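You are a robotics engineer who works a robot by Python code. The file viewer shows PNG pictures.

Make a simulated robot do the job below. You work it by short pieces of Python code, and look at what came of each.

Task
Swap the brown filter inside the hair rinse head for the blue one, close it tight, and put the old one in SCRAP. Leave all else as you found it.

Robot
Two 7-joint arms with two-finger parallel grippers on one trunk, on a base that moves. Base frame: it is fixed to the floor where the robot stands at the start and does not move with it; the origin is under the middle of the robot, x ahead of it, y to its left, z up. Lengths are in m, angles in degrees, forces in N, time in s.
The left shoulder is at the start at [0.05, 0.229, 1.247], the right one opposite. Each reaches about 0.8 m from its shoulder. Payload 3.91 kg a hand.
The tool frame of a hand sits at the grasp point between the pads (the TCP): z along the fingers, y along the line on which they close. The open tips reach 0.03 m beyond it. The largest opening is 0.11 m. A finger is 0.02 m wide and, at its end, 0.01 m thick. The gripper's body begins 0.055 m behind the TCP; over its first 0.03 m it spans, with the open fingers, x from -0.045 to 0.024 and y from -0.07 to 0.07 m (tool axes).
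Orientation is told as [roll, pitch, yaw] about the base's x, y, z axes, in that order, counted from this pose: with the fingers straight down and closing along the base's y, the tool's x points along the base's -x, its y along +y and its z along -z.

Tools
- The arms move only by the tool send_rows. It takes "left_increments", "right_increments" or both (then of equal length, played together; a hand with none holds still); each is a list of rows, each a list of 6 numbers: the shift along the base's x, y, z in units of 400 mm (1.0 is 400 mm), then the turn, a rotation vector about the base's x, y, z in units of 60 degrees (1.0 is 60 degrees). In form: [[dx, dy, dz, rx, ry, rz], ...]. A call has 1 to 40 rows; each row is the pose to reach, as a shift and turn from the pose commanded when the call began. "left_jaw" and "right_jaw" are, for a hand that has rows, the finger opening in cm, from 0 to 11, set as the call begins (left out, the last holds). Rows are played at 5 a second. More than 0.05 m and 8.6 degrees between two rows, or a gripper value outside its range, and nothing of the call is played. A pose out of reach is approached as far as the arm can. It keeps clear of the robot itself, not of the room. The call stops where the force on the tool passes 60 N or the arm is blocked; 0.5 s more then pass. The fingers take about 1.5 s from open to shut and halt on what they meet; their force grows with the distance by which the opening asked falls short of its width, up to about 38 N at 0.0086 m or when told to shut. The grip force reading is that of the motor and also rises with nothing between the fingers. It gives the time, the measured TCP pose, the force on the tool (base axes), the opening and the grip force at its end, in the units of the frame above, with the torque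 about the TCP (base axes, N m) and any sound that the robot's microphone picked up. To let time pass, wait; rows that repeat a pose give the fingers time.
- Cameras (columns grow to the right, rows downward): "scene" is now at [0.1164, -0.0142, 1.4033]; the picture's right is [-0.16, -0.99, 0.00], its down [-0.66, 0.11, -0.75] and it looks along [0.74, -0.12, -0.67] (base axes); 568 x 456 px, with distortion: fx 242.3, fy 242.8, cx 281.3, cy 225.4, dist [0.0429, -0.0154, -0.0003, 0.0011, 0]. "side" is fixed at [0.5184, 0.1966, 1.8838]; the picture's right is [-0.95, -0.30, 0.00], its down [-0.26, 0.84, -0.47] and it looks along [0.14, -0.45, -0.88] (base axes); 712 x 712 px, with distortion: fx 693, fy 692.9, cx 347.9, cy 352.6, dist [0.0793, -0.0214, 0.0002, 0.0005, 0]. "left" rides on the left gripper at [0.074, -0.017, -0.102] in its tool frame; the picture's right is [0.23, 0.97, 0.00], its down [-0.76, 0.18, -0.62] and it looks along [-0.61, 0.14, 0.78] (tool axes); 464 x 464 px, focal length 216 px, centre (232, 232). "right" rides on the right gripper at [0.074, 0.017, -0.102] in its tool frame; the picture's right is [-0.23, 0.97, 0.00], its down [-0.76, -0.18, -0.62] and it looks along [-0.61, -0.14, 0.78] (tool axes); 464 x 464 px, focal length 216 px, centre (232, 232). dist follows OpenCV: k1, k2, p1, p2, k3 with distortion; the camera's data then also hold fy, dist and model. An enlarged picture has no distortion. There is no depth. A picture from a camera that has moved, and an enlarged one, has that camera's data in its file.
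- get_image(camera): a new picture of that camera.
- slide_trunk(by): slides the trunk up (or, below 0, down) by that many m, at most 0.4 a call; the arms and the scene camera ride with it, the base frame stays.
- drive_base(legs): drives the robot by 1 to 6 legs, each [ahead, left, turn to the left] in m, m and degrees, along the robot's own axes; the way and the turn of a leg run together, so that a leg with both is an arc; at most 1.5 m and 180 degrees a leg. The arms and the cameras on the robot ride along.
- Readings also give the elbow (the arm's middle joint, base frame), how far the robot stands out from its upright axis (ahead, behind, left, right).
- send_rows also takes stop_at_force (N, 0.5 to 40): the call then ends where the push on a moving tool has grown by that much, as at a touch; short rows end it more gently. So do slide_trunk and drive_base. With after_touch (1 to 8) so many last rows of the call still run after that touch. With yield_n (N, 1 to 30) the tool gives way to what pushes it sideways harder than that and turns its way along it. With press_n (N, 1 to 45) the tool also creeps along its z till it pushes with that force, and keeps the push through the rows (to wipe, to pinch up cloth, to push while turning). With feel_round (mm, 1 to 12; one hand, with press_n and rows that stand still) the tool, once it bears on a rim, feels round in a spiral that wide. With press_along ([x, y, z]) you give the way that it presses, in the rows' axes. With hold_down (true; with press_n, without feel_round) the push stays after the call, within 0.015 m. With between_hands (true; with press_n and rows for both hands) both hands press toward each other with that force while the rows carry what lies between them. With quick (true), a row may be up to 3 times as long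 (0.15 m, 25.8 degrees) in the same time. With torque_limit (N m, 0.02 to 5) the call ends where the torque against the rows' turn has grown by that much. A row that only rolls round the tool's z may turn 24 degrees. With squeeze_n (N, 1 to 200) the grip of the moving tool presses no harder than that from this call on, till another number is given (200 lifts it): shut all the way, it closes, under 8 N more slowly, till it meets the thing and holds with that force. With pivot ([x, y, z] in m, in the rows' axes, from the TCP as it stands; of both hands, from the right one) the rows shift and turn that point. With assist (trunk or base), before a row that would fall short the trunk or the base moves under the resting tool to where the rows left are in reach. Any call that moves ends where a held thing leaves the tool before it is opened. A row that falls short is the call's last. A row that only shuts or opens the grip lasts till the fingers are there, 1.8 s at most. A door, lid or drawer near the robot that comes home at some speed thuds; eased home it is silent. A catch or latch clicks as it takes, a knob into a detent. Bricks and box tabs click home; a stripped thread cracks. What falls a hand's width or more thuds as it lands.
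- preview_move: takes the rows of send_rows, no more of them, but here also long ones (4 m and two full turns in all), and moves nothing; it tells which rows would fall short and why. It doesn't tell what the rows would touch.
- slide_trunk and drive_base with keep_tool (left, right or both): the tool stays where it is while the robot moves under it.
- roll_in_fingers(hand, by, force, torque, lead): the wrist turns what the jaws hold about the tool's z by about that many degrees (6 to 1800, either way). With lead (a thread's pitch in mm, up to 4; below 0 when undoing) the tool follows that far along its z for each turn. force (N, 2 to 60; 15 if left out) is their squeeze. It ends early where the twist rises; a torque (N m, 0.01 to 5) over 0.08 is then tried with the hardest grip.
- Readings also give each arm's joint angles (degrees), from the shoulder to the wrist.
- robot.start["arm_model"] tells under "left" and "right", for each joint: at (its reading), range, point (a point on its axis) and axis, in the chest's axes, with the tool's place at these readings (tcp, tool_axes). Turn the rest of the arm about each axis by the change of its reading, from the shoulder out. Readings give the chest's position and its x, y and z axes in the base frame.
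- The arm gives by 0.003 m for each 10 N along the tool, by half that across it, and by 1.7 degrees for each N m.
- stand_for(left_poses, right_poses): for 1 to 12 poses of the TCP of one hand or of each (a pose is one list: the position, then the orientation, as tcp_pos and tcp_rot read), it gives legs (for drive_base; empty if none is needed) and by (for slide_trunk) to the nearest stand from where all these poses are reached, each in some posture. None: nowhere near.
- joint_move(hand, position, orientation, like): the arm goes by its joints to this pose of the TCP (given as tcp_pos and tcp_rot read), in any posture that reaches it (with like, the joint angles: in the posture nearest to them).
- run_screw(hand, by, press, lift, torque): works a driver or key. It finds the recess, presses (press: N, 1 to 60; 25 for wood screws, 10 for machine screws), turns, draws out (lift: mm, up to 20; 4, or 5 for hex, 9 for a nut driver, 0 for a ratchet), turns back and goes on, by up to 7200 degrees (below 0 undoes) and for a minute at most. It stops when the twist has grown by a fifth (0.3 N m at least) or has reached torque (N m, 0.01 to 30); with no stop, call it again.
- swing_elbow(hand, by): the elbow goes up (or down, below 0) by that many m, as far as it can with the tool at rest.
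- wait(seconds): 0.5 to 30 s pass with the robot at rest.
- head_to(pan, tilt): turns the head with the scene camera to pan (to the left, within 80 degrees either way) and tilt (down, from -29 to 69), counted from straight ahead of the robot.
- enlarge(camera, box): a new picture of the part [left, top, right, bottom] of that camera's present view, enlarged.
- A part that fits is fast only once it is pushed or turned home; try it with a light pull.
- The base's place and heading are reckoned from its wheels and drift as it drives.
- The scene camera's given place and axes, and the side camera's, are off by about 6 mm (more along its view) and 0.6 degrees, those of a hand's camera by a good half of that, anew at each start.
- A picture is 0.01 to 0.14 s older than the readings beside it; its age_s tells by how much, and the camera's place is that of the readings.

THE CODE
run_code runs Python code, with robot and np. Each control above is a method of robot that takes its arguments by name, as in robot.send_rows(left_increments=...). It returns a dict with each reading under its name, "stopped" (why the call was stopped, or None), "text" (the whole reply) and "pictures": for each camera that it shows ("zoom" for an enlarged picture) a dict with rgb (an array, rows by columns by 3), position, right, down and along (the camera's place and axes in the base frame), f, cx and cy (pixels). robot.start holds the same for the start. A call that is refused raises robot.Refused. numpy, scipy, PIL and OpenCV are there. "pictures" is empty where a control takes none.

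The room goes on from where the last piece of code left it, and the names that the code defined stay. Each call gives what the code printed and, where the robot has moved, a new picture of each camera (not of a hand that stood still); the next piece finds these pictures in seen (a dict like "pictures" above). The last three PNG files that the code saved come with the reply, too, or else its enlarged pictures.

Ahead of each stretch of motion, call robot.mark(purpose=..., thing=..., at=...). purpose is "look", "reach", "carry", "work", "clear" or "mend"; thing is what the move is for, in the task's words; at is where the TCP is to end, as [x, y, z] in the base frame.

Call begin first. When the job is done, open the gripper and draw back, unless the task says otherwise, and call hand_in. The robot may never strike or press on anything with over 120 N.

Request:
begin()

```text
The code runs in /workdir/runs/start0.
clock: 0.0
left_tcp_pos: [0.3529, 0.0095, 1.1378]
left_tcp_rot: [-0.1, 0.0, 0.0]
left_force: [0.5, 0.0, -0.3]
left_moment: [0.0, -0.01, 0.0]
left_finger_gap: 0.1098
left_gripper_force: 0.1
left_joint angles: [101.7, 18.8, -86.7, 110.1, -77.1, 92.8, -87.9]
left_elbow: [0.3418, 0.3081, 1.313]
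right_tcp_pos: [0.3654, -0.3117, 1.165]
right_tcp_rot: [0.0, 0.1, 0.0]
right_force: [0.5, 0.2, -0.4]
right_moment: [0.0, 0.02, 0.01]
right_finger_gap: 0.1101
right_gripper_force: 0.0
right_joint angles: [-16.0, 127.5, 20.2, 119.1, -57.7, 73.6, -143.6]
right_elbow: [0.1227, -0.4702, 1.4281]
trunk travel left (down, up): [-0.467, 0.036]
robot x, y, heading: [-0.0007, -0.0039, 0.0]
stands out: [0.413, 0.295, 0.362, 0.546]
chest position: [-0.0005, 0.0002, 1.2463]
chest axes: [[1.0, 0.0, 0.0], [0.0, 1.0, 0.0], [0.0, 0.0, 1.0]]
head pan, tilt: [-9.3, 41.7]
at 0 s; pictures: scene, right, left, side
```

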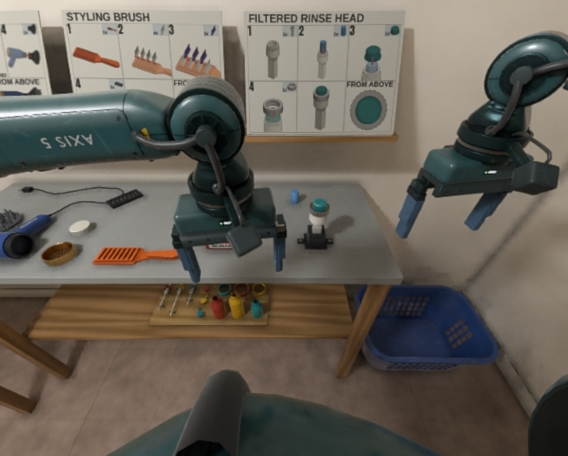

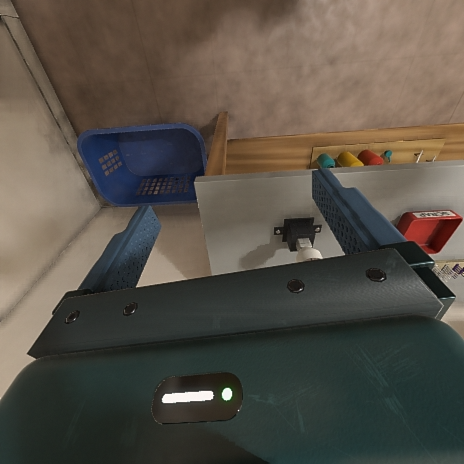

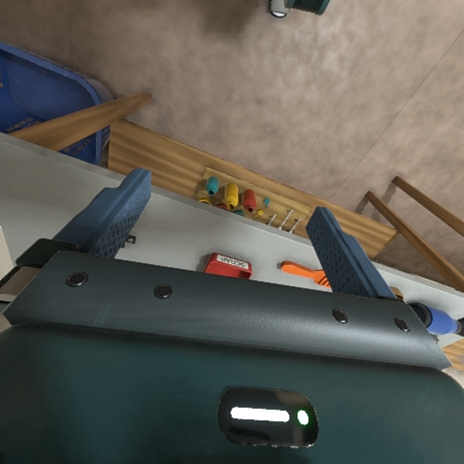

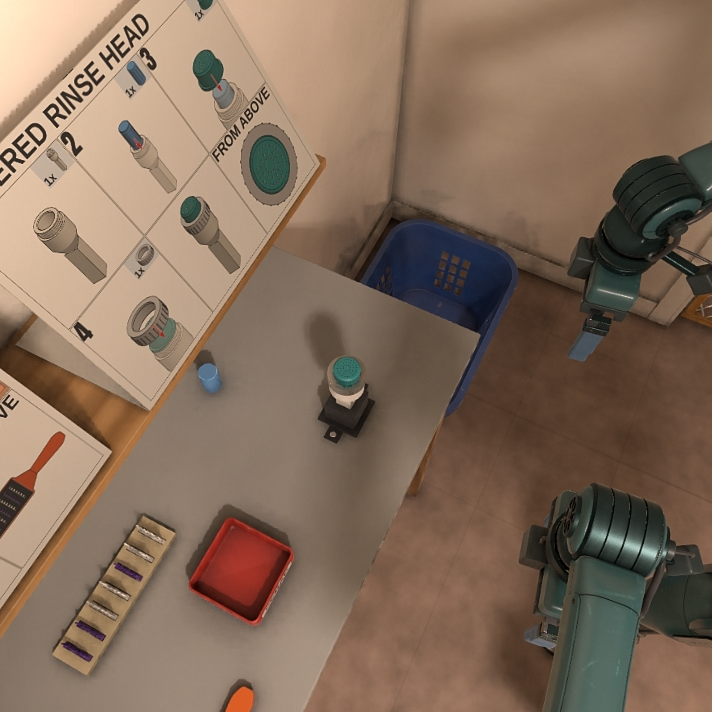

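```python
from PIL import Image
import cv2
def save(p,name):
    Image.fromarray(np.asarray(p['rgb']).astype(np.uint8)).save(name)
print(robot.start.keys())
print(robot.start['arm_model'])
z1=robot.enlarge(camera='scene',box=[240,0,410,140]); save(z1['pictures']['zoom'],'a.png')
z2=robot.enlarge(camera='side',box=[290,335,410,455]); save(z2['pictures']['zoom'],'b.png')
z3=robot.enlarge(camera='scene',box=[270,175,360,265]); save(z3['pictures']['zoom'],'c.png')
for z in (z1,z2,z3):
    print({k:(v if k!='rgb' else v.shape) for k,v in z['pictures']['zoom'].items()})
print({k:{kk:vv for kk,vv in v.items() if kk!='rgb'} for k,v in robot.start['pictures'].items()})
```

```text
dict_keys(['stopped', 'text', 'clock', 'left_tcp_pos', 'left_tcp_rot', 'left_force', 'left_moment', 'left_finger_gap', 'left_gripper_force', 'left_joint angles', 'left_elbow', 'right_tcp_pos', 'right_tcp_rot', 'right_force', 'right_moment', 'right_finger_gap', 'right_gripper_force', 'right_joint angles', 'right_elbow', 'trunk travel left (down, up)', 'robot x, y, heading', 'stands out', 'chest position', 'chest axes', 'head pan, tilt', 'pictures', 'arm_model'])
{'left': {'at': [101.71, 18.75, -86.68, 110.15, -77.14, 92.75, -87.94], 'range': [[-66.0, 170.0], [-23.0, 147.0], [-147.0, 147.0], [2.0, 144.0], [-164.0, 164.0], [-115.0, 115.0], [-172.0, 172.0]], 'point': [[0.05, 0.1646, 0.0], [0.05, 0.229, 0.0], [0.1362, 0.2589, 0.0179], [0.3435, 0.3097, 0.062], [0.3596, 0.2134, 0.0711], [0.3524, 0.0098, 0.0809], [0.3524, 0.0098, 0.0259]], 'axis': [[0.0, -1.0, 0.0], [-0.203, 0.0, 0.9792], [-0.9272, -0.3215, -0.1922], [0.2209, -0.0548, -0.9738], [0.0354, 0.9982, -0.0482], [0.9994, -0.0354, 0.0001], [-0.0001, 0.0002, 1.0]], 'slides': [False, False, False, False, False, False, False], 'tcp': [0.3524, 0.0098, -0.1091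], 'tool_axes': [[-1.0, -0.0006, -0.0001], [-0.0006, 1.0, -0.0002], [0.0001, -0.0002, -1.0]]}, 'right': {'at': [-16.05, 127.52, 20.19, 119.12, -57.68, 73.63, -143.57], 'range': [[-66.0, 170.0], [-23.0, 147.0], [-147.0, 147.0], [2.0, 144.0], [-164.0, 164.0], [-115.0, 115.0], [-172.0, 172.0]], 'point': [[0.05, -0.1646, 0.0], [0.05, -0.229, 0.0], [0.0657, -0.3028, 0.0544], [0.1217, -0.4707, 0.1815], [0.2083, -0.4278, 0.1647], [0.3659, -0.3116, 0.1073], [0.3659, -0.3116, 0.0523]], 'axis': [[0.0, -1.0, 0.0], [-0.961, 0.0, 0.2765], [0.1684, -0.7932, 0.5853], [-0.1258, 0.5716, 0.8108], [0.7722, 0.5695, -0.2816], [-0.5936, 0.8048, -0.0001], [0.0002, 0.0, -1.0]], 'slides': [False, False, False, False, False, False, False], 'tcp': [0.3659, -0.3116, -0.0827], 'tool_axes': [[-1.0, 0.0002, -0.0002], [0.0002, 1.0, 0.0], [0.0002, 0.0, -1.0]]}}
{'position': array([ 0.1164, -0.0142,  1.4033]), 'right': array([-0.1611, -0.9869,  0.    ]), 'down': array([-0.6563,  0.1071, -0.7468]), 'along': array([ 0.7371, -0.1203, -0.665 ]), 'f': 810.5, 'cx': 140.9, 'cy': 733.4, 'age_s': 0.122, 'rgb': (453, 568, 3)}
{'position': array([0.5184, 0.1966, 1.8838]), 'right': array([-0.9543, -0.2989,  0.    ]), 'down': array([-0.2642,  0.8435, -0.4676]), 'along': array([ 0.1397, -0.4462, -0.8839]), 'f': 4113.3, 'cx': 343.6, 'cy': 104.9, 'age_s': 0.12, 'rgb': (712, 712, 3)}
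{'position': array([ 0.1164, -0.0142,  1.4033]), 'right': array([-0.1611, -0.9869,  0.    ]), 'down': array([-0.6563,  0.1071, -0.7468]), 'along': array([ 0.7371, -0.1203, -0.665 ]), 'f': 1224.5, 'cx': 114.5, 'cy': 253.5, 'age_s': 0.122, 'rgb': (453, 568, 3)}
{'scene': {'position': array([ 0.1164, -0.0142,  1.4033]), 'right': array([-0.1611, -0.9869,  0.    ]), 'down': array([-0.6563,  0.1071, -0.7468]), 'along': array([ 0.7371, -0.1203, -0.665 ]), 'f': 242.3, 'cx': 281.3, 'cy': 225.4, 'fy': 242.8, 'dist': array([ 0.0429, -0.0154, -0.0003,  0.0011,  0.    ]), 'model': 'radial', 'age_s': 0.122}, 'right': {'position': array([ 0.2931, -0.2954,  1.2664]), 'right': array([2.296e-01, 9.733e-01, 9.000e-04]), 'down': array([ 0.761 , -0.18  ,  0.6233]), 'along': array([ 0.6068, -0.1424, -0.782 ]), 'f': 216.5, 'cx': 232.0, 'cy': 232.0, 'age_s': 0.121}, 'left': {'position': array([ 0.2765, -0.007 ,  1.24  ]), 'right': array([-2.280e-01,  9.736e-01, -3.000e-04]), 'down': array([0.7619, 0.1787, 0.6226]), 'along': array([ 0.6062,  0.1417, -0.7826]), 'f': 216.5, 'cx': 232.0, 'cy': 232.0, 'age_s': 0.119}, 'side': {'position': array([0.5184, 0.1966, 1.8838]), 'right': array([-0.9543, -0.2989,  0.    ]), 'down': array([-0.2642,  0.8435, -0.4676]), 'along': array([ 0.1397, -0.4462, -0.8839]), 'f': 693.0, 'cx': 347.9, 'cy': 352.6, 'fy': 692.9, 'dist': array([ 0.0793, -0.0214,  0.0002,  0.0005,  0.    ]), 'model': 'radial', 'age_s': 0.12}}
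at 0 s; pictures: a.png, b.png, c.png
```

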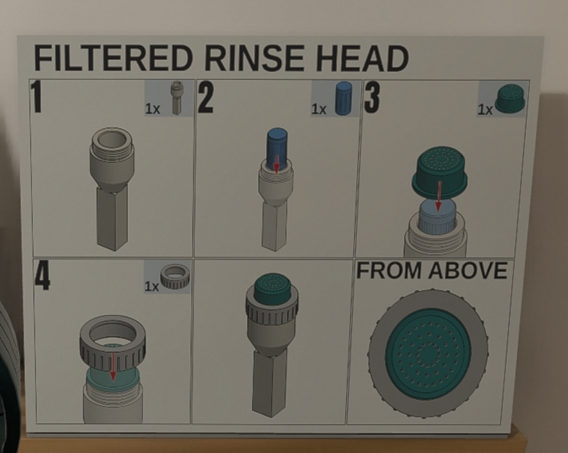

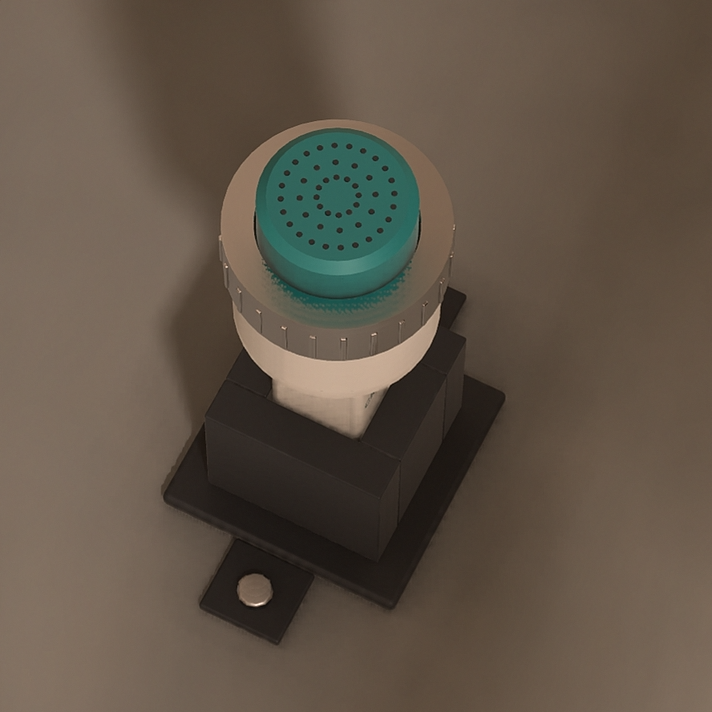

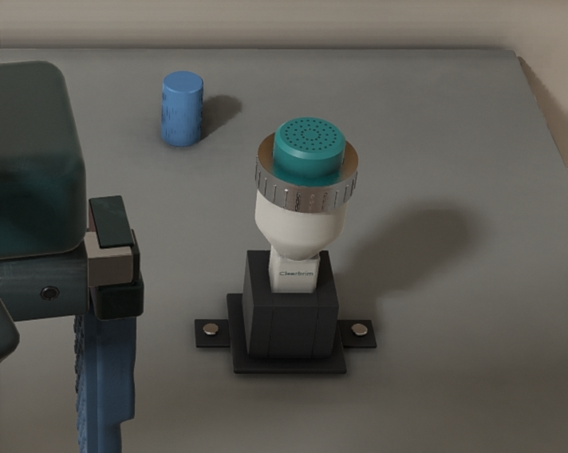

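```python
Z={}
Z['side_head']=z2['pictures']['zoom']; Z['scene_head']=z3['pictures']['zoom']
def zoom(cam,box,name):
    p=robot.enlarge(camera=cam,box=box)['pictures']['zoom']; save(p,name+'.png'); Z[name]=p; return p
zoom('side',[10,110,190,290],'s1')
zoom('side',[160,30,310,210],'s2')
zoom('side',[100,190,280,380],'s3')
```

```text
at 0 s; pictures: s1.png, s2.png, s3.png
```

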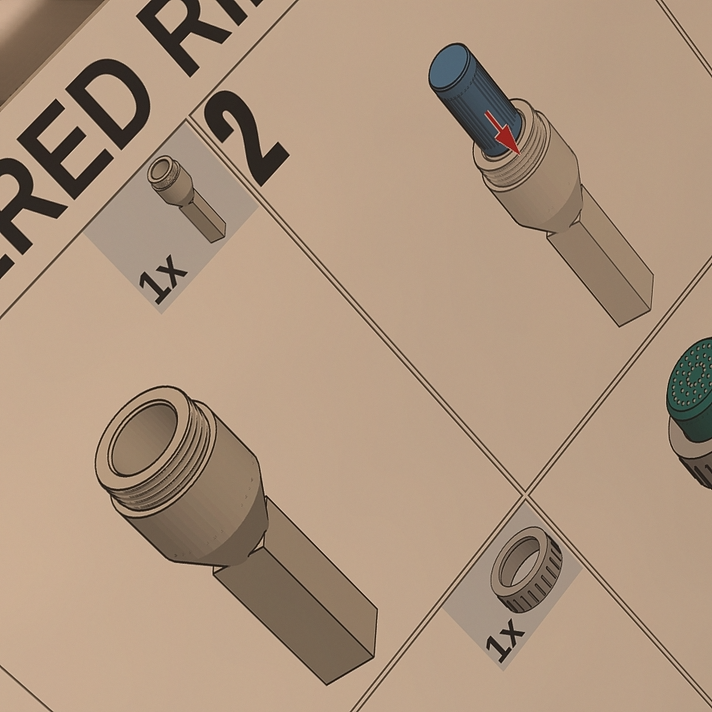

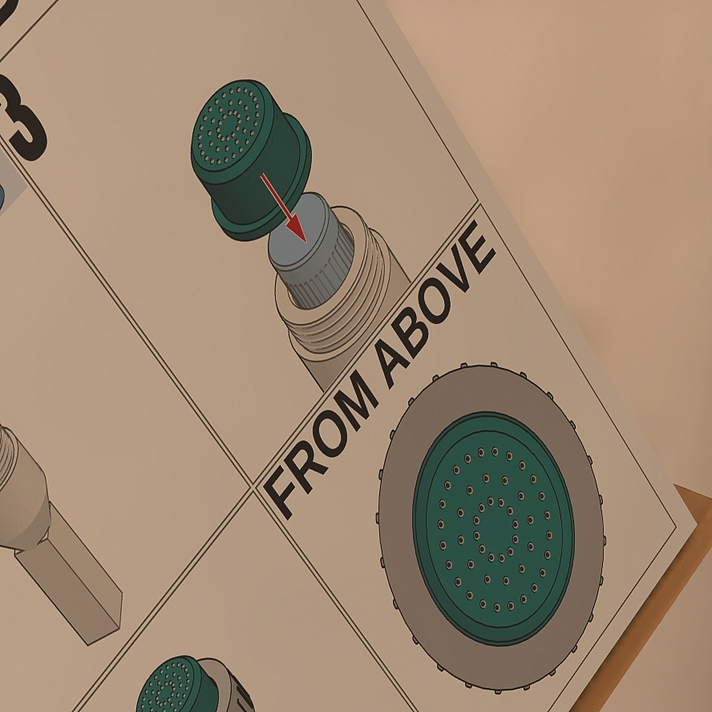

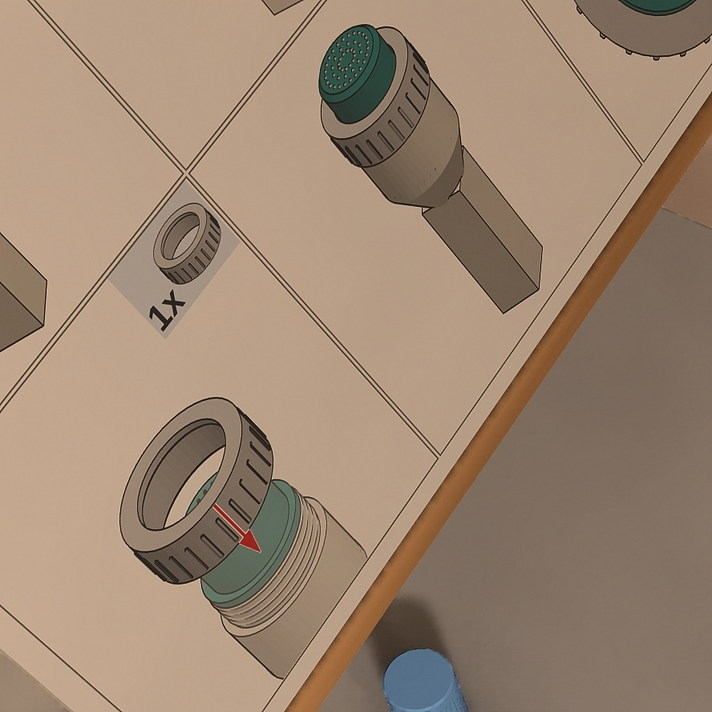

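```python
zoom('side',[150,320,270,440],'side_blue')
zoom('side',[170,495,320,645],'side_tray')
zoom('scene',[280,185,345,255],'scene_head2')
```

```text
at 0 s; pictures: side_blue.png, side_tray.png, scene_head2.png
```

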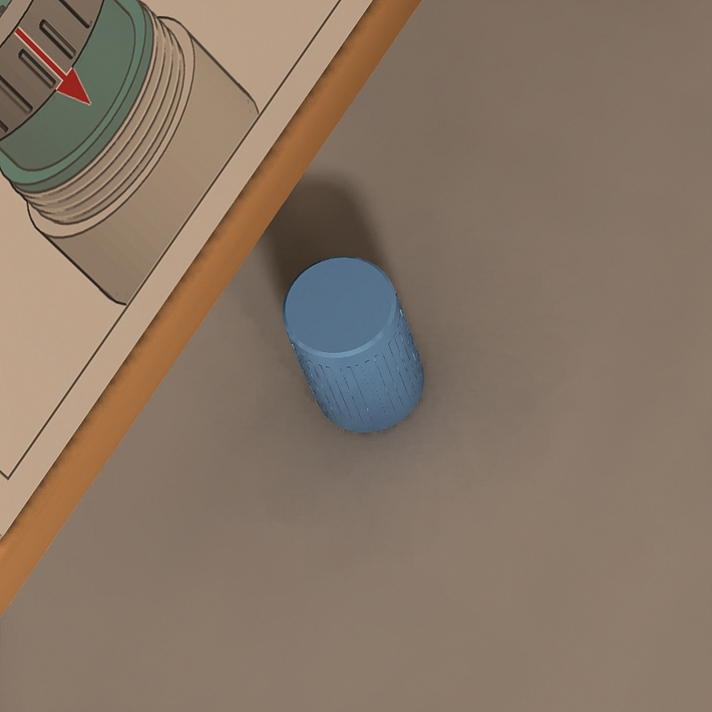

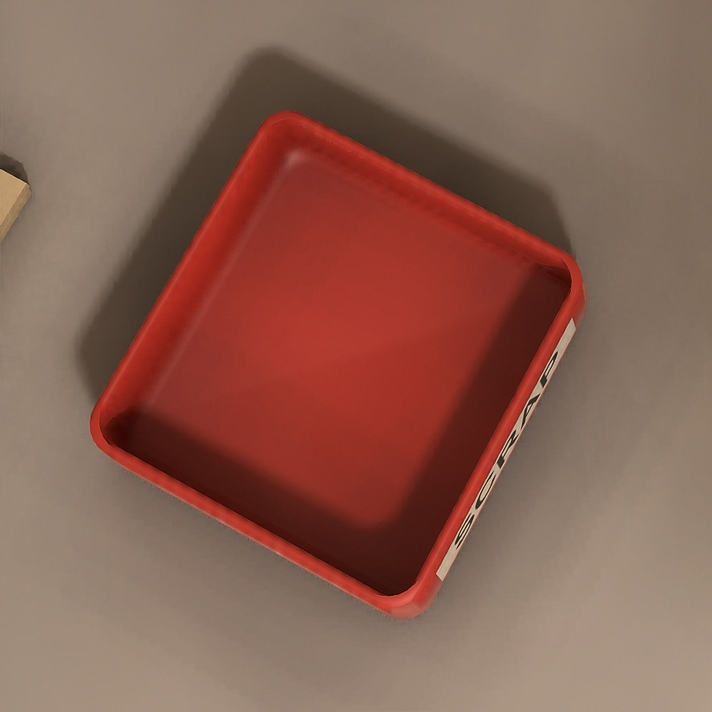

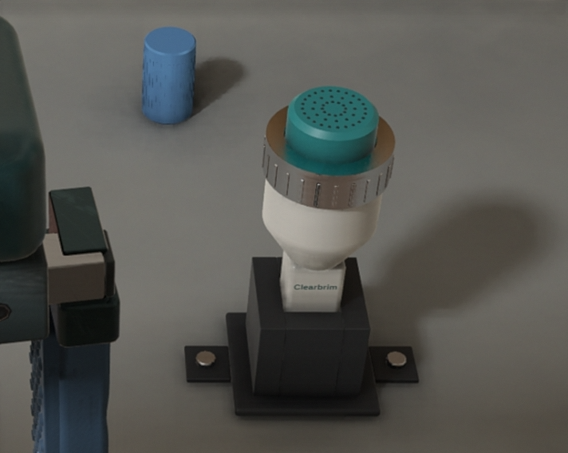

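```python
def ray(p,u,v):
    if 'dist' in p:
        K=np.array([[p['f'],0,p['cx']],[0,p['fy'],p['cy']],[0,0,1]])
        x,y=cv2.undistortPoints(np.array([[[u,v]]],float),K,np.array(p['dist']))[0,0]
    else:
        x=(u-p['cx'])/p['f']; y=(v-p['cy'])/p['f']
    d=np.array(p['right'])*x+np.array(p['down'])*y+np.array(p['along'])
    return np.array(p['position'],float), d/np.linalg.norm(d)
def tri(*obs):
    A=np.zeros((3,3));b=np.zeros(3);R=[]
    for p,u,v in obs:
        o,d=ray(p,u,v);M=np.eye(3)-np.outer(d,d);A+=M;b+=M@o;R.append((o,M))
    X=np.linalg.solve(A,b)
    return X.round(4),[round(float(np.linalg.norm(M@(X-o))),4) for o,M in R]
def onz(p,u,v,z):
    o,d=ray(p,u,v);return (o+d*(z-o[2])/d[2]).round(4)
def proj(p,X):
    X=np.atleast_2d(X)-np.array(p['position']);x=X@p['right'];y=X@p['down'];z=X@p['along']
    if 'dist' in p:
        K=np.array([[p['f'],0,p['cx']],[0,p['fy'],p['cy']],[0,0,1]])
        return cv2.projectPoints(np.c_[x,y,z],np.zeros(3),np.zeros(3),K,np.array(p['dist']))[0][:,0]
    return np.c_[p['cx']+p['f']*x/z,p['cy']+p['f']*y/z]
sh,sc,sb=Z['side_head'],Z['scene_head2'],Z['side_blue']
print('cap',tri((sh,337.5,195.5),(sc,333,108)))
print('blue top',tri((sb,340,304),(sc,170,40)))
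print('screw',tri((sh,255,590),(sc,205,358)))
print('base corner near-left',tri((sh,391,603),(sc,235,412)))
print('base corner far-left',tri((sh,163,493),(sc,227,314)))
print('base corner near-right',tri((sh,505,395),(sc,380,412)))
print('block top near-left',tri((sh,383,494),(sc,246,312)))
print('block top far-left',tri((sh,205,417),(sc,252,258)))
print('block top near-right',tri((sh,466,337),(sc,369,312)))
S=robot.start['pictures']
print('table corner',tri((S['side'],478,334),(S['scene'],402,279),(S['right'],195,181)))
print('table corner far',tri((S['side'],274,249),(S['scene'],356,182)))
print('shelf corner',tri((S['side'],325,159),(S['scene'],397,136)))
zoom('right',[255,195,345,285],'r_head')
zoom('side',[0,0,712,712],'side_all')
```

```text
cap (array([ 0.6522, -0.2195,  0.997 ]), [0.0068, 0.0068])
blue top (array([ 0.8785, -0.1986,  0.8867]), [0.0082, 0.0082])
screw (array([ 0.6605, -0.1729,  0.8417]), [0.0077, 0.0077])
base corner near-left (array([ 0.6247, -0.1806,  0.839 ]), [0.0083, 0.0083])
base corner far-left (array([ 0.6937, -0.1928,  0.8384]), [0.0083, 0.0083])
base corner near-right (array([ 0.6132, -0.2499,  0.8382]), [0.0073, 0.0073])
block top near-left (array([ 0.6288, -0.1837,  0.9027]), [0.0094, 0.0094])
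block top far-left (array([ 0.6822, -0.1992,  0.8862]), [0.0075, 0.0075])
block top near-right (array([ 0.6224, -0.2383,  0.8981]), [0.0059, 0.0059])
table corner (array([ 0.4781, -0.4268,  0.8272]), [0.0112, 0.0061, 0.0053])
table corner far (array([ 0.8487, -0.4267,  0.9237]), [0.0115, 0.0115])
shelf corner (array([ 0.7659, -0.4713,  1.1223]), [0.0074, 0.0074])
at 0 s; pictures: r_head.png, side_all.png
```

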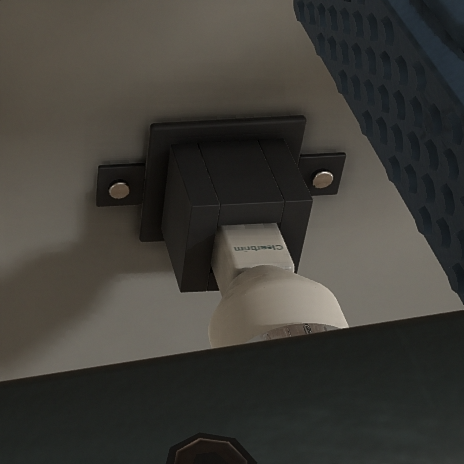

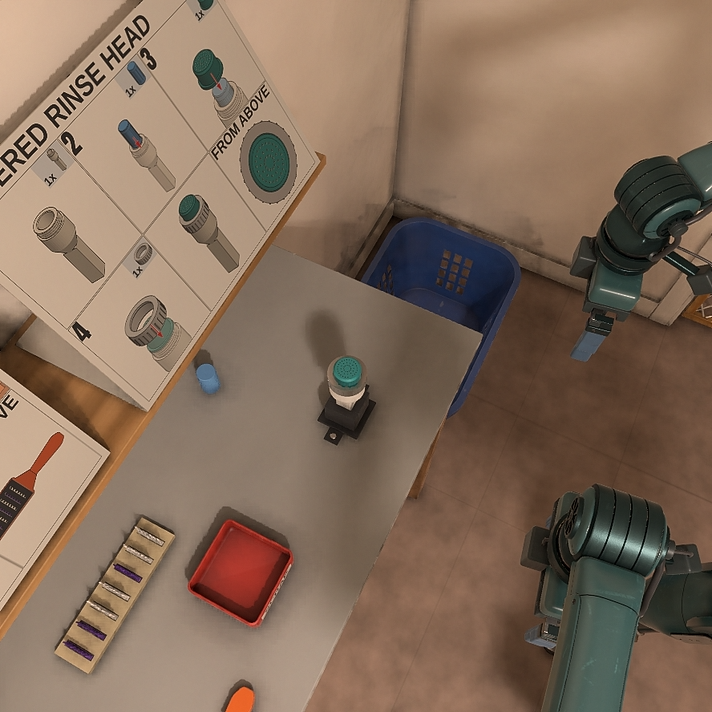

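```python
zoom('side',[540,270,660,390],'side_rf')
zoom('scene',[385,150,520,258],'scene_rf')
zoom('scene',[165,195,300,303],'scene_lf')
```

```text
at 0 s; pictures: side_rf.png, scene_rf.png, scene_lf.png
```

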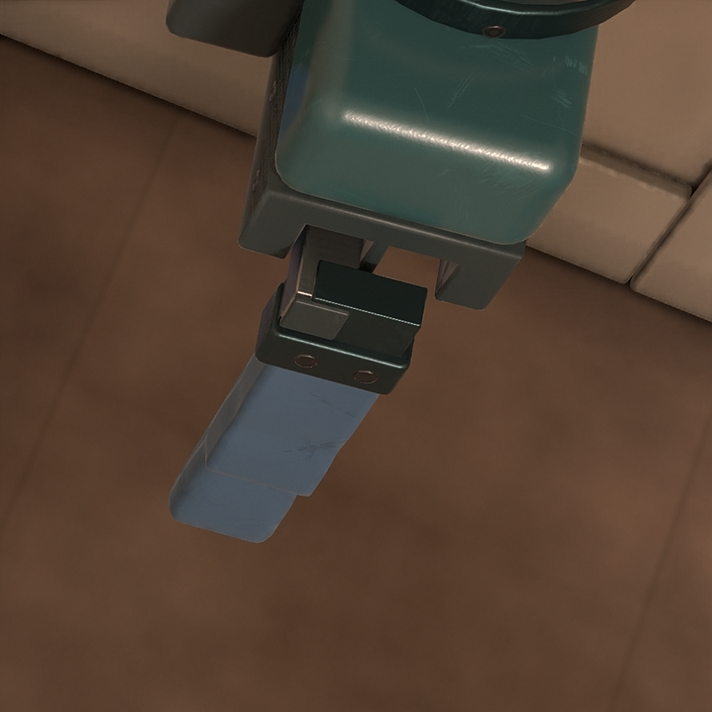

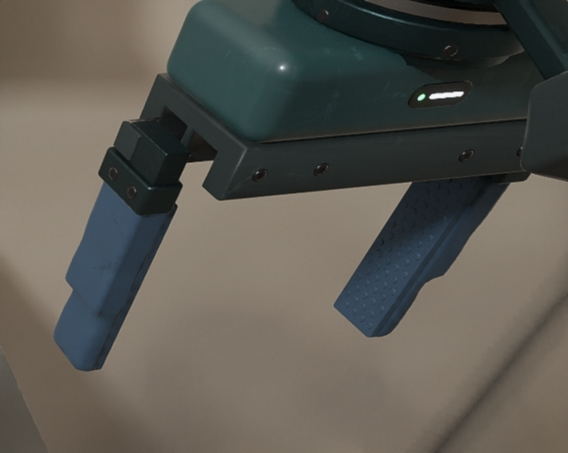

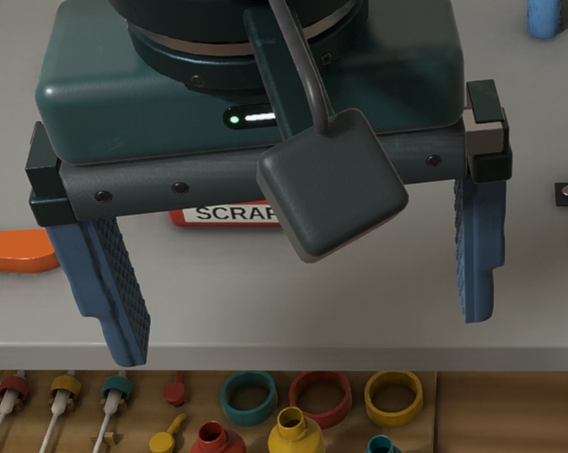

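```python
zoom('side',[240,130,380,270],'side_shelf')
zoom('scene',[330,110,440,198],'scene_shelf')
zoom('side',[0,300,200,500],'side_shelf2')
```

```text
at 0 s; pictures: side_shelf.png, scene_shelf.png, side_shelf2.png
```

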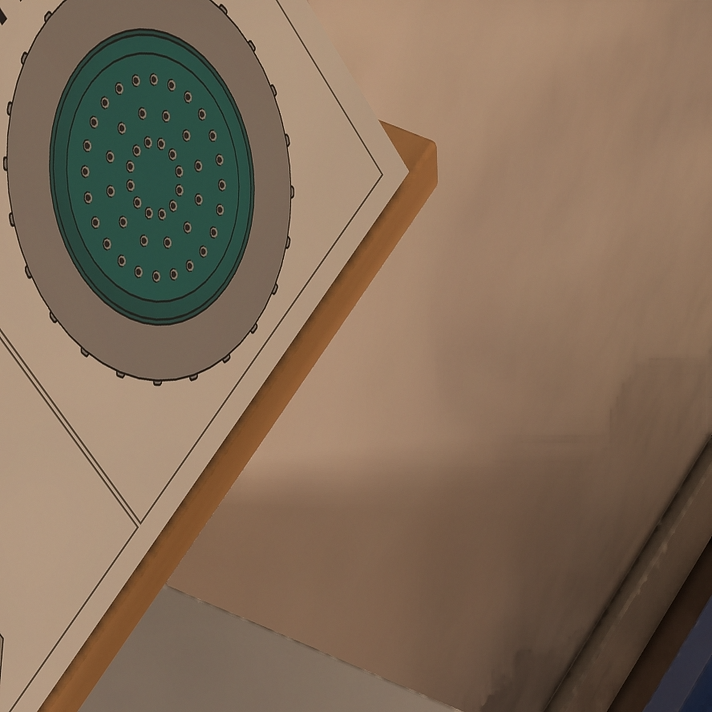

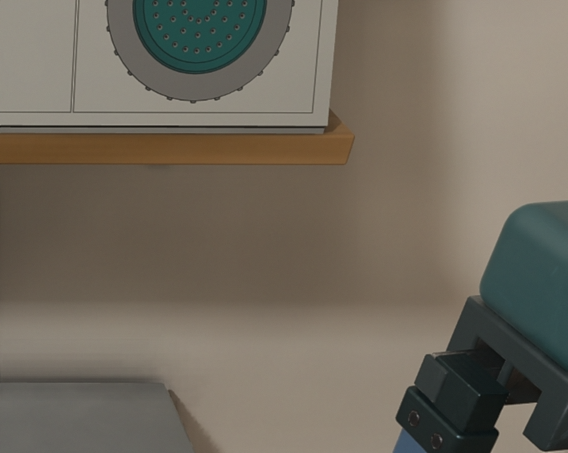

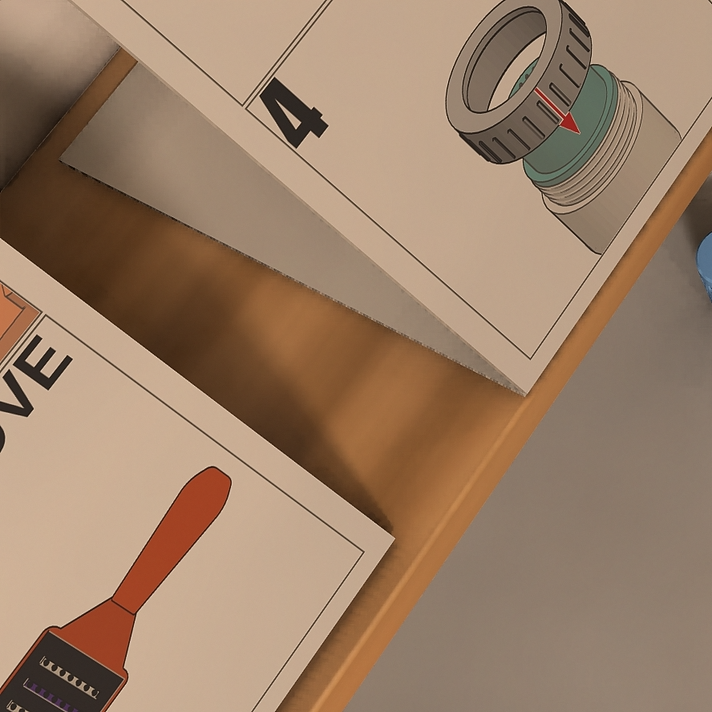

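```python
from scipy.optimize import least_squares
from scipy.spatial.transform import Rotation as Rot
def Rtool(rpy):
    return Rot.from_euler('xyz',rpy,degrees=True).as_matrix()@np.diag([-1,1,-1.])
def corr(p,e):
    # e: 3 shift + 3 rotvec in camera axes
    M=np.c_[p['right'],p['down'],p['along']]
    U,_,Vt=np.linalg.svd(M);M=U@Vt
    q=dict(p);q['position']=np.array(p['position'])+M@e[:3]
    M2=M@Rot.from_rotvec(e[3:]).as_matrix()
    q['right'],q['down'],q['along']=M2.T
    return q
camof=lambda n:{'side':'side','scene':'scene','r':'right','l':'left'}[n.split('_')[0]]
Z['side_0']=S['side'];Z['scene_0']=S['scene'];Z['r_0']=S['right'];Z['l_0']=S['left']
P={
'screwL':[('side_head',255,590),('scene_head2',205,358),('r_head',323,180)],
'screwR':[('scene_head2',397,359),('r_head',119,190)],
'bNL':[('side_head',391,601),('scene_head2',235,411),('r_head',305,119)],
'bNR':[('side_head',505,395),('scene_head2',380,411),('r_head',150,126)],
'bFL':[('side_head',163,493),('scene_head2',227,314)],
'kNL':[('side_head',383,494),('scene_head2',246,312),('r_head',312,201)],
'kNR':[('side_head',466,337),('scene_head2',369,312),('r_head',191,207)],
'cap':[('side_head',337.5,195.5),('scene_head2',333,108)],
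'blue':[('side_blue',340,304),('scene_head2',170,40)],
'sh1':[('side_shelf',382,175),('scene_shelf',313,113)],
'sh2':[('side_shelf',139,525),('scene_shelf',73,112)],
'shc':[('side_shelf',437,142),('scene_shelf',355,135)],
'shb':[('side_shelf',438,183),('scene_shelf',347,164)],
'fs1':[('side_rf',305,360),('scene_rf',113,174)],
'fs2':[('side_rf',365,376),('scene_rf',132,192)],
'tc':[('side_0',478,334),('scene_0',402,279),('r_0',195,181)],
}
tr=np.array(robot.start['right_tcp_pos']);tl=np.array(robot.start['left_tcp_pos'])
K=[(tr+[0,0.063,-0.03],'side_rf',216,533),(tr+[0,0.063,-0.03],'scene_rf',66,356),(tr+[0,-0.055,-0.03],'scene_rf',351,321),
   (tl+[0,0.055,-0.03],'scene_lf',147,341),(tl+[0,-0.055,-0.03],'scene_lf',464,300)]
cams=['side','scene','right']
def BA(P,K,cams):
    names=list(P)
    X0=np.concatenate([tri(*[(Z[n],u,v) for n,u,v in P[k]])[0] for k in names])
    def res(x,verbose=False):
        E={c:x[6*i:6*i+6] for i,c in enumerate(cams)};r=[]
        for c in cams:
            s=1 if c in('side','scene') else .6
            r+=list(E[c]/(s*np.array([.005,.005,.008,.008,.008,.008])))
        C={}
        def g(n):
            if n not in C:C[n]=corr(Z[n],E[camof(n)])
            return C[n]
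        for j,k in enumerate(names):
            X=x[6*len(cams)+3*j:][:3]
            for n,u,v in P[k]:
                d=proj(g(n),X)[0]-[u,v]; r+=list(d/1.5)
                if verbose:print(k,n,d.round(1),X.round(4))
        for X,n,u,v in K:
            d=proj(g(n),X)[0]-[u,v]; r+=list(d/6)
            if verbose:print('K',n,d.round(1))
        return np.array(r)
    s=least_squares(res,np.r_[np.zeros(6*len(cams)),X0],loss='soft_l1',x_scale=0.005)
    res(s.x,True)
    return {c:s.x[6*i:6*i+6] for i,c in enumerate(cams)},{k:s.x[6*len(cams)+3*j:][:3] for j,k in enumerate(names)}
E,X=BA(P,K,cams)
for c in E:print(c,E[c][:3].round(4),np.degrees(E[c][3:]).round(2))
```

```text
screwL side_head [ 0.2 -0.1] [ 0.6521 -0.1672  0.8553]
screwL scene_head2 [-1.6 -1.2] [ 0.6521 -0.1672  0.8553]
screwL r_head [-0.8 -0.8] [ 0.6521 -0.1672  0.8553]
screwR scene_head2 [-0.3 -1.4] [ 0.6345 -0.2606  0.8572]
screwR r_head [-0.4 -1.2] [ 0.6345 -0.2606  0.8572]
bNL side_head [0.3 2.1] [ 0.6166 -0.1752  0.8535]
bNL scene_head2 [ 0.6 -1.9] [ 0.6166 -0.1752  0.8535]
bNL r_head [-1.4  0.4] [ 0.6166 -0.1752  0.8535]
bNR side_head [ 0.1 -0.9] [ 0.6048 -0.2427  0.8528]
bNR scene_head2 [-1.4  0.4] [ 0.6048 -0.2427  0.8528]
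bNR r_head [ 0.2 -0.3] [ 0.6048 -0.2427  0.8528]
bFL side_head [-0.1  0.4] [ 0.685  -0.1876  0.851 ]
bFL scene_head2 [ 0.7 -0.3] [ 0.685  -0.1876  0.851 ]
kNL side_head [-0.4  0. ] [ 0.6227 -0.1852  0.9025]
kNL scene_head2 [14.6 11.8] [ 0.6227 -0.1852  0.9025]
kNL r_head [1.6 1.1] [ 0.6227 -0.1852  0.9025]
kNR side_head [-0.1 -1.1] [ 0.6152 -0.2349  0.9011]
kNR scene_head2 [-0.2 13.3] [ 0.6152 -0.2349  0.9011]
kNR r_head [1.1 0.4] [ 0.6152 -0.2349  0.9011]
cap side_head [-0.  0.] [ 0.6444 -0.2147  1.0059]
cap scene_head2 [ 0. -0.] [ 0.6444 -0.2147  1.0059]
blue side_blue [-0.   0.1] [ 0.8679 -0.1934  0.8986]
blue scene_head2 [ 0.1 -0.1] [ 0.8679 -0.1934  0.8986]
sh1 side_shelf [ 0.1 -0.1] [ 0.7628 -0.4416  1.1408]
sh1 scene_shelf [-0.2  0.1] [ 0.7628 -0.4416  1.1408]
sh2 side_shelf [ 0.1 -0.3] [ 0.785  -0.3089  1.1408]
sh2 scene_shelf [-0.6  0.3] [ 0.785  -0.3089  1.1408]
shc side_shelf [-0.2  0.3] [ 0.7555 -0.4671  1.1298]
shc scene_shelf [ 0.7 -0.3] [ 0.7555 -0.4671  1.1298]
shb side_shelf [ 0.  -0.1] [ 0.7558 -0.4676  1.1127]
shb scene_shelf [-0.1  0. ] [ 0.7558 -0.4676  1.1127]
fs1 side_rf [-0.1  0.2] [ 0.3712 -0.2423  1.213 ]
fs1 scene_rf [ 0.4 -0.2] [ 0.3712 -0.2423  1.213 ]
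fs2 side_rf [-0.  0.] [ 0.36   -0.2421  1.2132]
fs2 scene_rf [ 0.1 -0. ] [ 0.36   -0.2421  1.2132]
tc side_0 [0.1 1.5] [ 0.4718 -0.419   0.8411]
tc scene_0 [ 0.3 -0.3] [ 0.4718 -0.419   0.8411]
tc r_0 [-0.8  0.8] [ 0.4718 -0.419   0.8411]
K side_rf [ 2.7 -4.8]
K scene_rf [ 0.2 -2.2]
K scene_rf [-6.6 -0. ]
K scene_lf [1.3 1.5]
K scene_lf [-7.4  3.3]
side [ 0.0007  0.0011 -0.0044] [-0.44  0.2  -0.09]
scene [ 0.0038  0.001  -0.0008] [ 0.5   0.07 -0.06]
right [ 0.0011  0.0002 -0.001 ] [ 0.07 -0.04 -0.06]
at 0 s; pictures: none, as the robot has not moved
```

```python
def C(n): return corr(Z[n],E[camof(n)]) if camof(n) in E else Z[n]
def circ(c,r,z,n=72):
    a=np.linspace(0,2*np.pi,n,endpoint=False);return np.c_[c[0]+r*np.cos(a),c[1]+r*np.sin(a),np.full(n,z)]
def overlay(p,curves,name,scale=2,crop=None):
    im=cv2.resize(np.asarray(p['rgb']).astype(np.uint8),None,fx=scale,fy=scale,interpolation=cv2.INTER_CUBIC)
    cols=[(255,0,0),(0,255,0),(255,255,0),(0,255,255),(255,0,255),(255,255,255)]
    for i,c in enumerate(curves):
        for u,v in proj(p,c):
            if abs(u)<5000 and abs(v)<5000: cv2.circle(im,(int(round((u+.5)*scale-.5)),int(round((v+.5)*scale-.5))),1,cols[i%6],-1)
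    if crop: im=im[crop[1]*scale:crop[3]*scale,crop[0]*scale:crop[2]*scale]
    Image.fromarray(im).save(name)
c=X['cap'];b=X['blue']
cur=[circ(c,0.0175,c[2]),circ(c,0.0195,c[2]-0.002),circ(c,0.028,c[2]-0.015),circ(c,0.028,c[2]-0.033),circ(b,0.014,b[2]),circ(b,0.015,b[2]-0.05)]
overlay(C('side_head'),cur,'o1.png',crop=[150,80,530,450])
overlay(C('scene_head2'),cur,'o2.png',scale=3,crop=[120,10,420,290])
print('tray',[onz(C('side_tray'),u,v,0.88) for u,v in [(275,105),(590,265),(415,610),(85,440)]])
print('room corner',onz(C('side_0'),393,215,0.0),onz(C('side_0'),650,325,0.0), onz(C('scene_0'),500,368,0),onz(C('scene_0'),530,415,0))
print('basket',onz(C('scene_0'),365,362,0.2),onz(C('scene_0'),497,360,0.2),onz(C('r_0'),78,133,0.2),onz(C('r_0'),200,127,0.2))
print('leg',onz(C('scene_0'),342,378,0.),onz(C('r_0'),222,112,0.),onz(C('scene_0'),68,378,0.))
print('base',onz(S['left'],279,17,0.05),onz(S['left'],322,14,0.1))
print('low shelf',tri((C('scene_0'),350,335),(C('r_0'),228,141),(S['left'],112,122)))
print('strip',[onz(C('side_0'),u,v,0.855) for u,v in [(142,514),(176,532),(87,673),(53,655)]])
zoom('side',[600,200,712,400],'side_r')
```

```text
tray [array([0.7551, 0.0061, 0.88  ]), array([0.6475, 0.0226, 0.88  ]), array([0.6629, 0.1287, 0.88  ]), array([0.7712, 0.114 , 0.88  ])]
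room corner [ 0.814  -1.2887  0.    ] [-0.0597 -1.1108  0.    ] [ 0.4123 -1.2136  0.    ] [ 0.2172 -1.1878  0.    ]
basket [ 0.4813 -0.4647  0.2   ] [ 0.4011 -1.0571  0.2   ] [ 0.3871 -1.0478  0.2   ] [ 0.4919 -0.491   0.2   ]
leg [ 0.4901 -0.3926  0.    ] [ 0.487  -0.3938  0.    ] [ 0.719   0.9707 -0.    ]
base [0.1067 0.1422 0.05  ] [0.0697 0.2894 0.1   ]
low shelf (array([ 0.5214, -0.3643,  0.4287]), [0.0072, 0.0029, 0.01])
strip [array([0.8837, 0.0356, 0.855 ]), array([0.825 , 0.0452, 0.855 ]), array([0.8602, 0.2474, 0.855 ]), array([0.9136, 0.2407, 0.855 ])]
at 0 s; pictures: o1.png, o2.png, side_r.png
```

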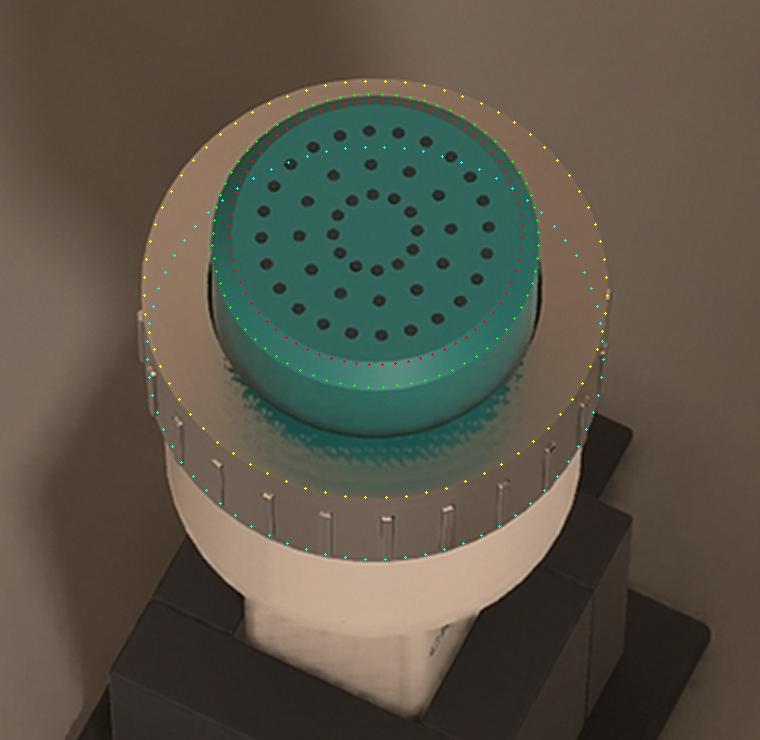

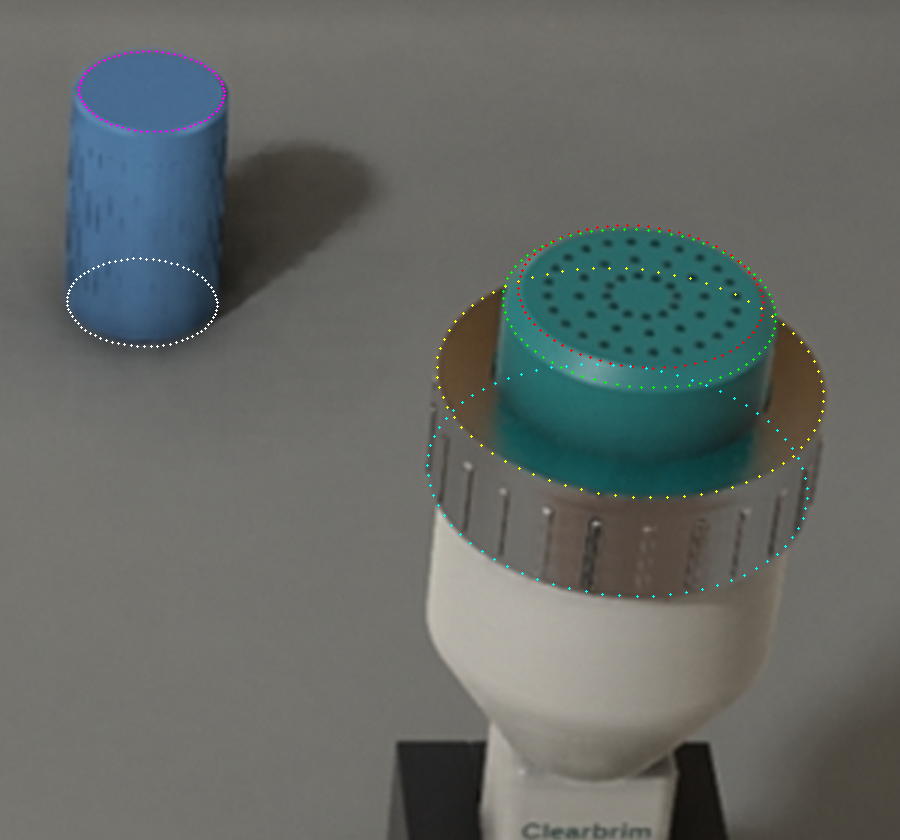

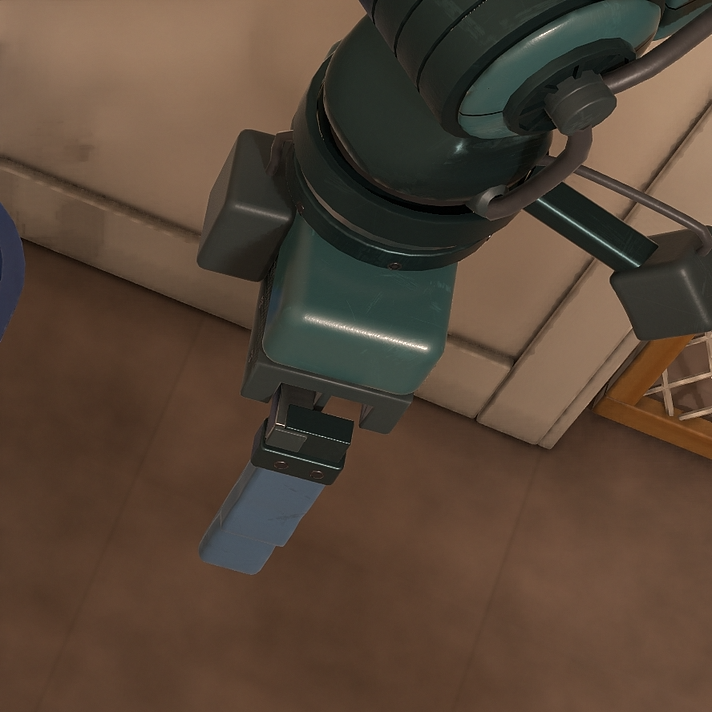

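```python
def show(r,hands=('left','right')):
    print('t',r['clock'],'stopped',r['stopped'])
    for h in hands:
        print(h,r[h+'_tcp_pos'],r[h+'_tcp_rot'],'F',r[h+'_force'],'M',r[h+'_moment'],'gap',r[h+'_finger_gap'],'g',r[h+'_gripper_force'],'q',r[h+'_joint angles'],'el',r[h+'_elbow'])
robot.mark(purpose='reach',thing='hair rinse head',at=[0.525,-0.506,1.165])
r=robot.drive_base(legs=[[0.225,-0.12,-9.5]])
print(r['text']); r1=r
```

```text
clock: 2.2
left_tcp_pos: [0.5613, -0.1879, 1.1382]
left_tcp_rot: [0.1, 0.0, -10.0]
left_force: [-0.1, 0.3, -0.1]
left_moment: [0.0, 0.0, -0.04]
left_finger_gap: 0.1098
left_gripper_force: 0.1
left_joint angles: [101.7, 18.7, -86.7, 110.2, -77.1, 92.7, -87.9]
left_elbow: [0.6064, 0.1092, 1.3108]
right_tcp_pos: [0.5176, -0.5067, 1.1639]
right_tcp_rot: [0.0, 0.0, -10.1]
right_force: [0.4, -0.1, 0.1]
right_moment: [0.04, -0.01, 0.0]
right_finger_gap: 0.1101
right_gripper_force: 0.1
right_joint angles: [-16.0, 127.5, 20.2, 119.1, -57.7, 73.6, -143.6]
right_elbow: [0.2534, -0.6222, 1.4278]
trunk travel left (down, up): [-0.467, 0.036]
robot x, y, heading: [0.2125, -0.1377, -10.1]
stands out: [0.414, 0.295, 0.361, 0.546]
chest position: [0.2127, -0.1361, 1.2476]
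chest axes: [[0.9847, -0.1745, -0.0004], [0.1745, 0.9847, 0.0003], [0.0003, -0.0004, 1.0]]
head pan, tilt: [-9.3, 41.7]
at 2 s; pictures: scene, right, left, side
```

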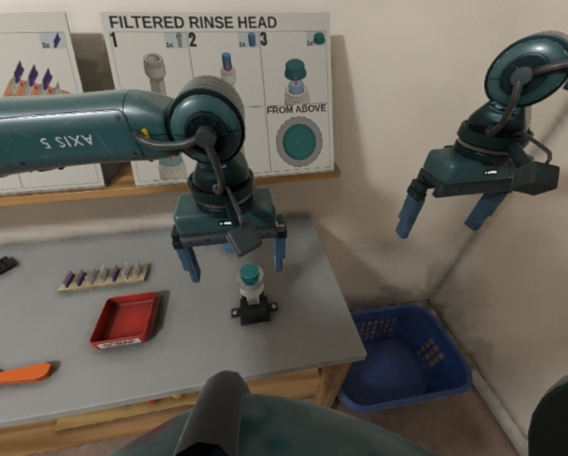

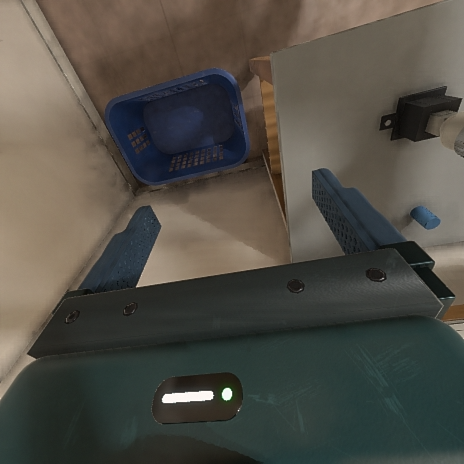

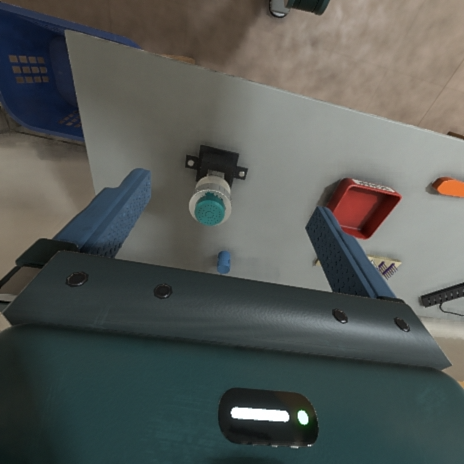

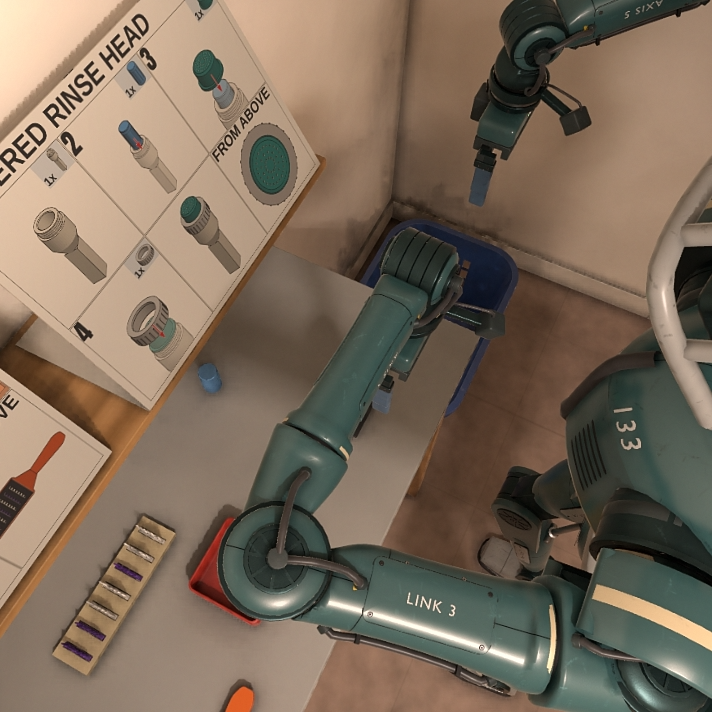

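```python
Z['side_1']=seen['side'];Z['scene_1']=seen['scene'];Z['r_1']=seen['right'];Z['l_1']=seen['left']
print({k:v for k,v in seen['side'].items() if k!='rgb'})
zoom('scene',[200,238,315,330],'scene_h1')
zoom('left',[170,138,262,230],'l_h1')
zoom('right',[372,70,464,162],'r_h1')
```

```text
{'position': array([0.5184, 0.1966, 1.8838]), 'right': array([-0.9543, -0.2989,  0.    ]), 'down': array([-0.2642,  0.8435, -0.4676]), 'along': array([ 0.1397, -0.4462, -0.8839]), 'f': 693.0, 'cx': 347.9, 'cy': 352.6, 'fy': 692.9, 'dist': array([ 0.0793, -0.0214,  0.0002,  0.0005,  0.    ]), 'model': 'radial', 'age_s': 0.136}
at 2 s; pictures: scene_h1.png, l_h1.png, r_h1.png
```

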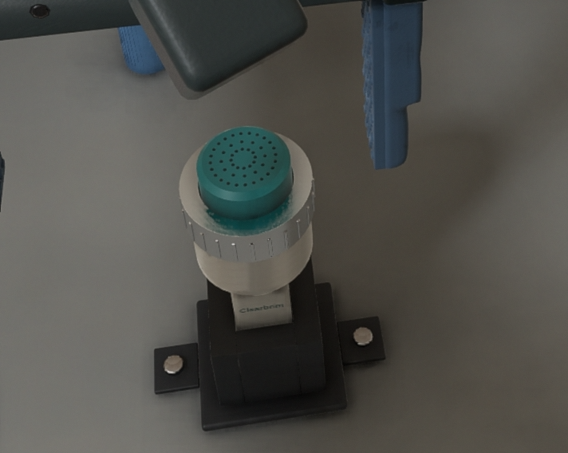

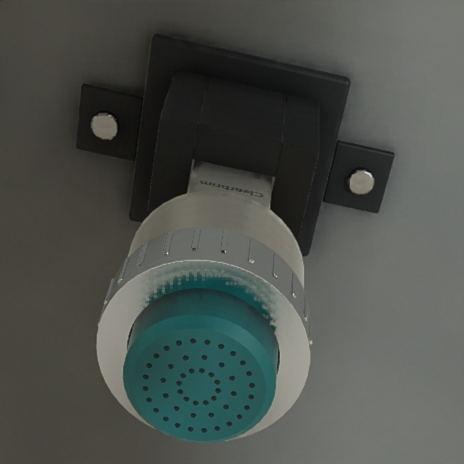

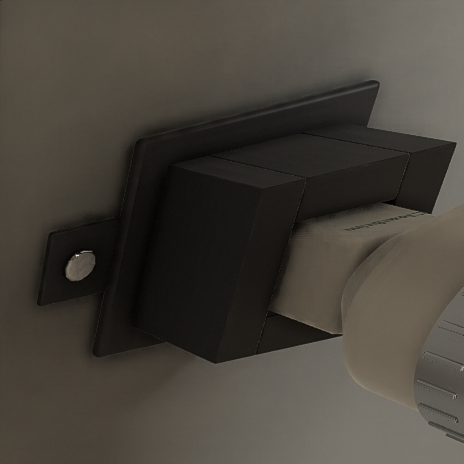

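```python
zoom('left',[185,215,262,292],'l_b1')
zoom('right',[387,180,464,257],'r_b1')
zoom('side',[430,100,550,220],'side_rf1')
```

```text
at 2 s; pictures: l_b1.png, r_b1.png, side_rf1.png
```

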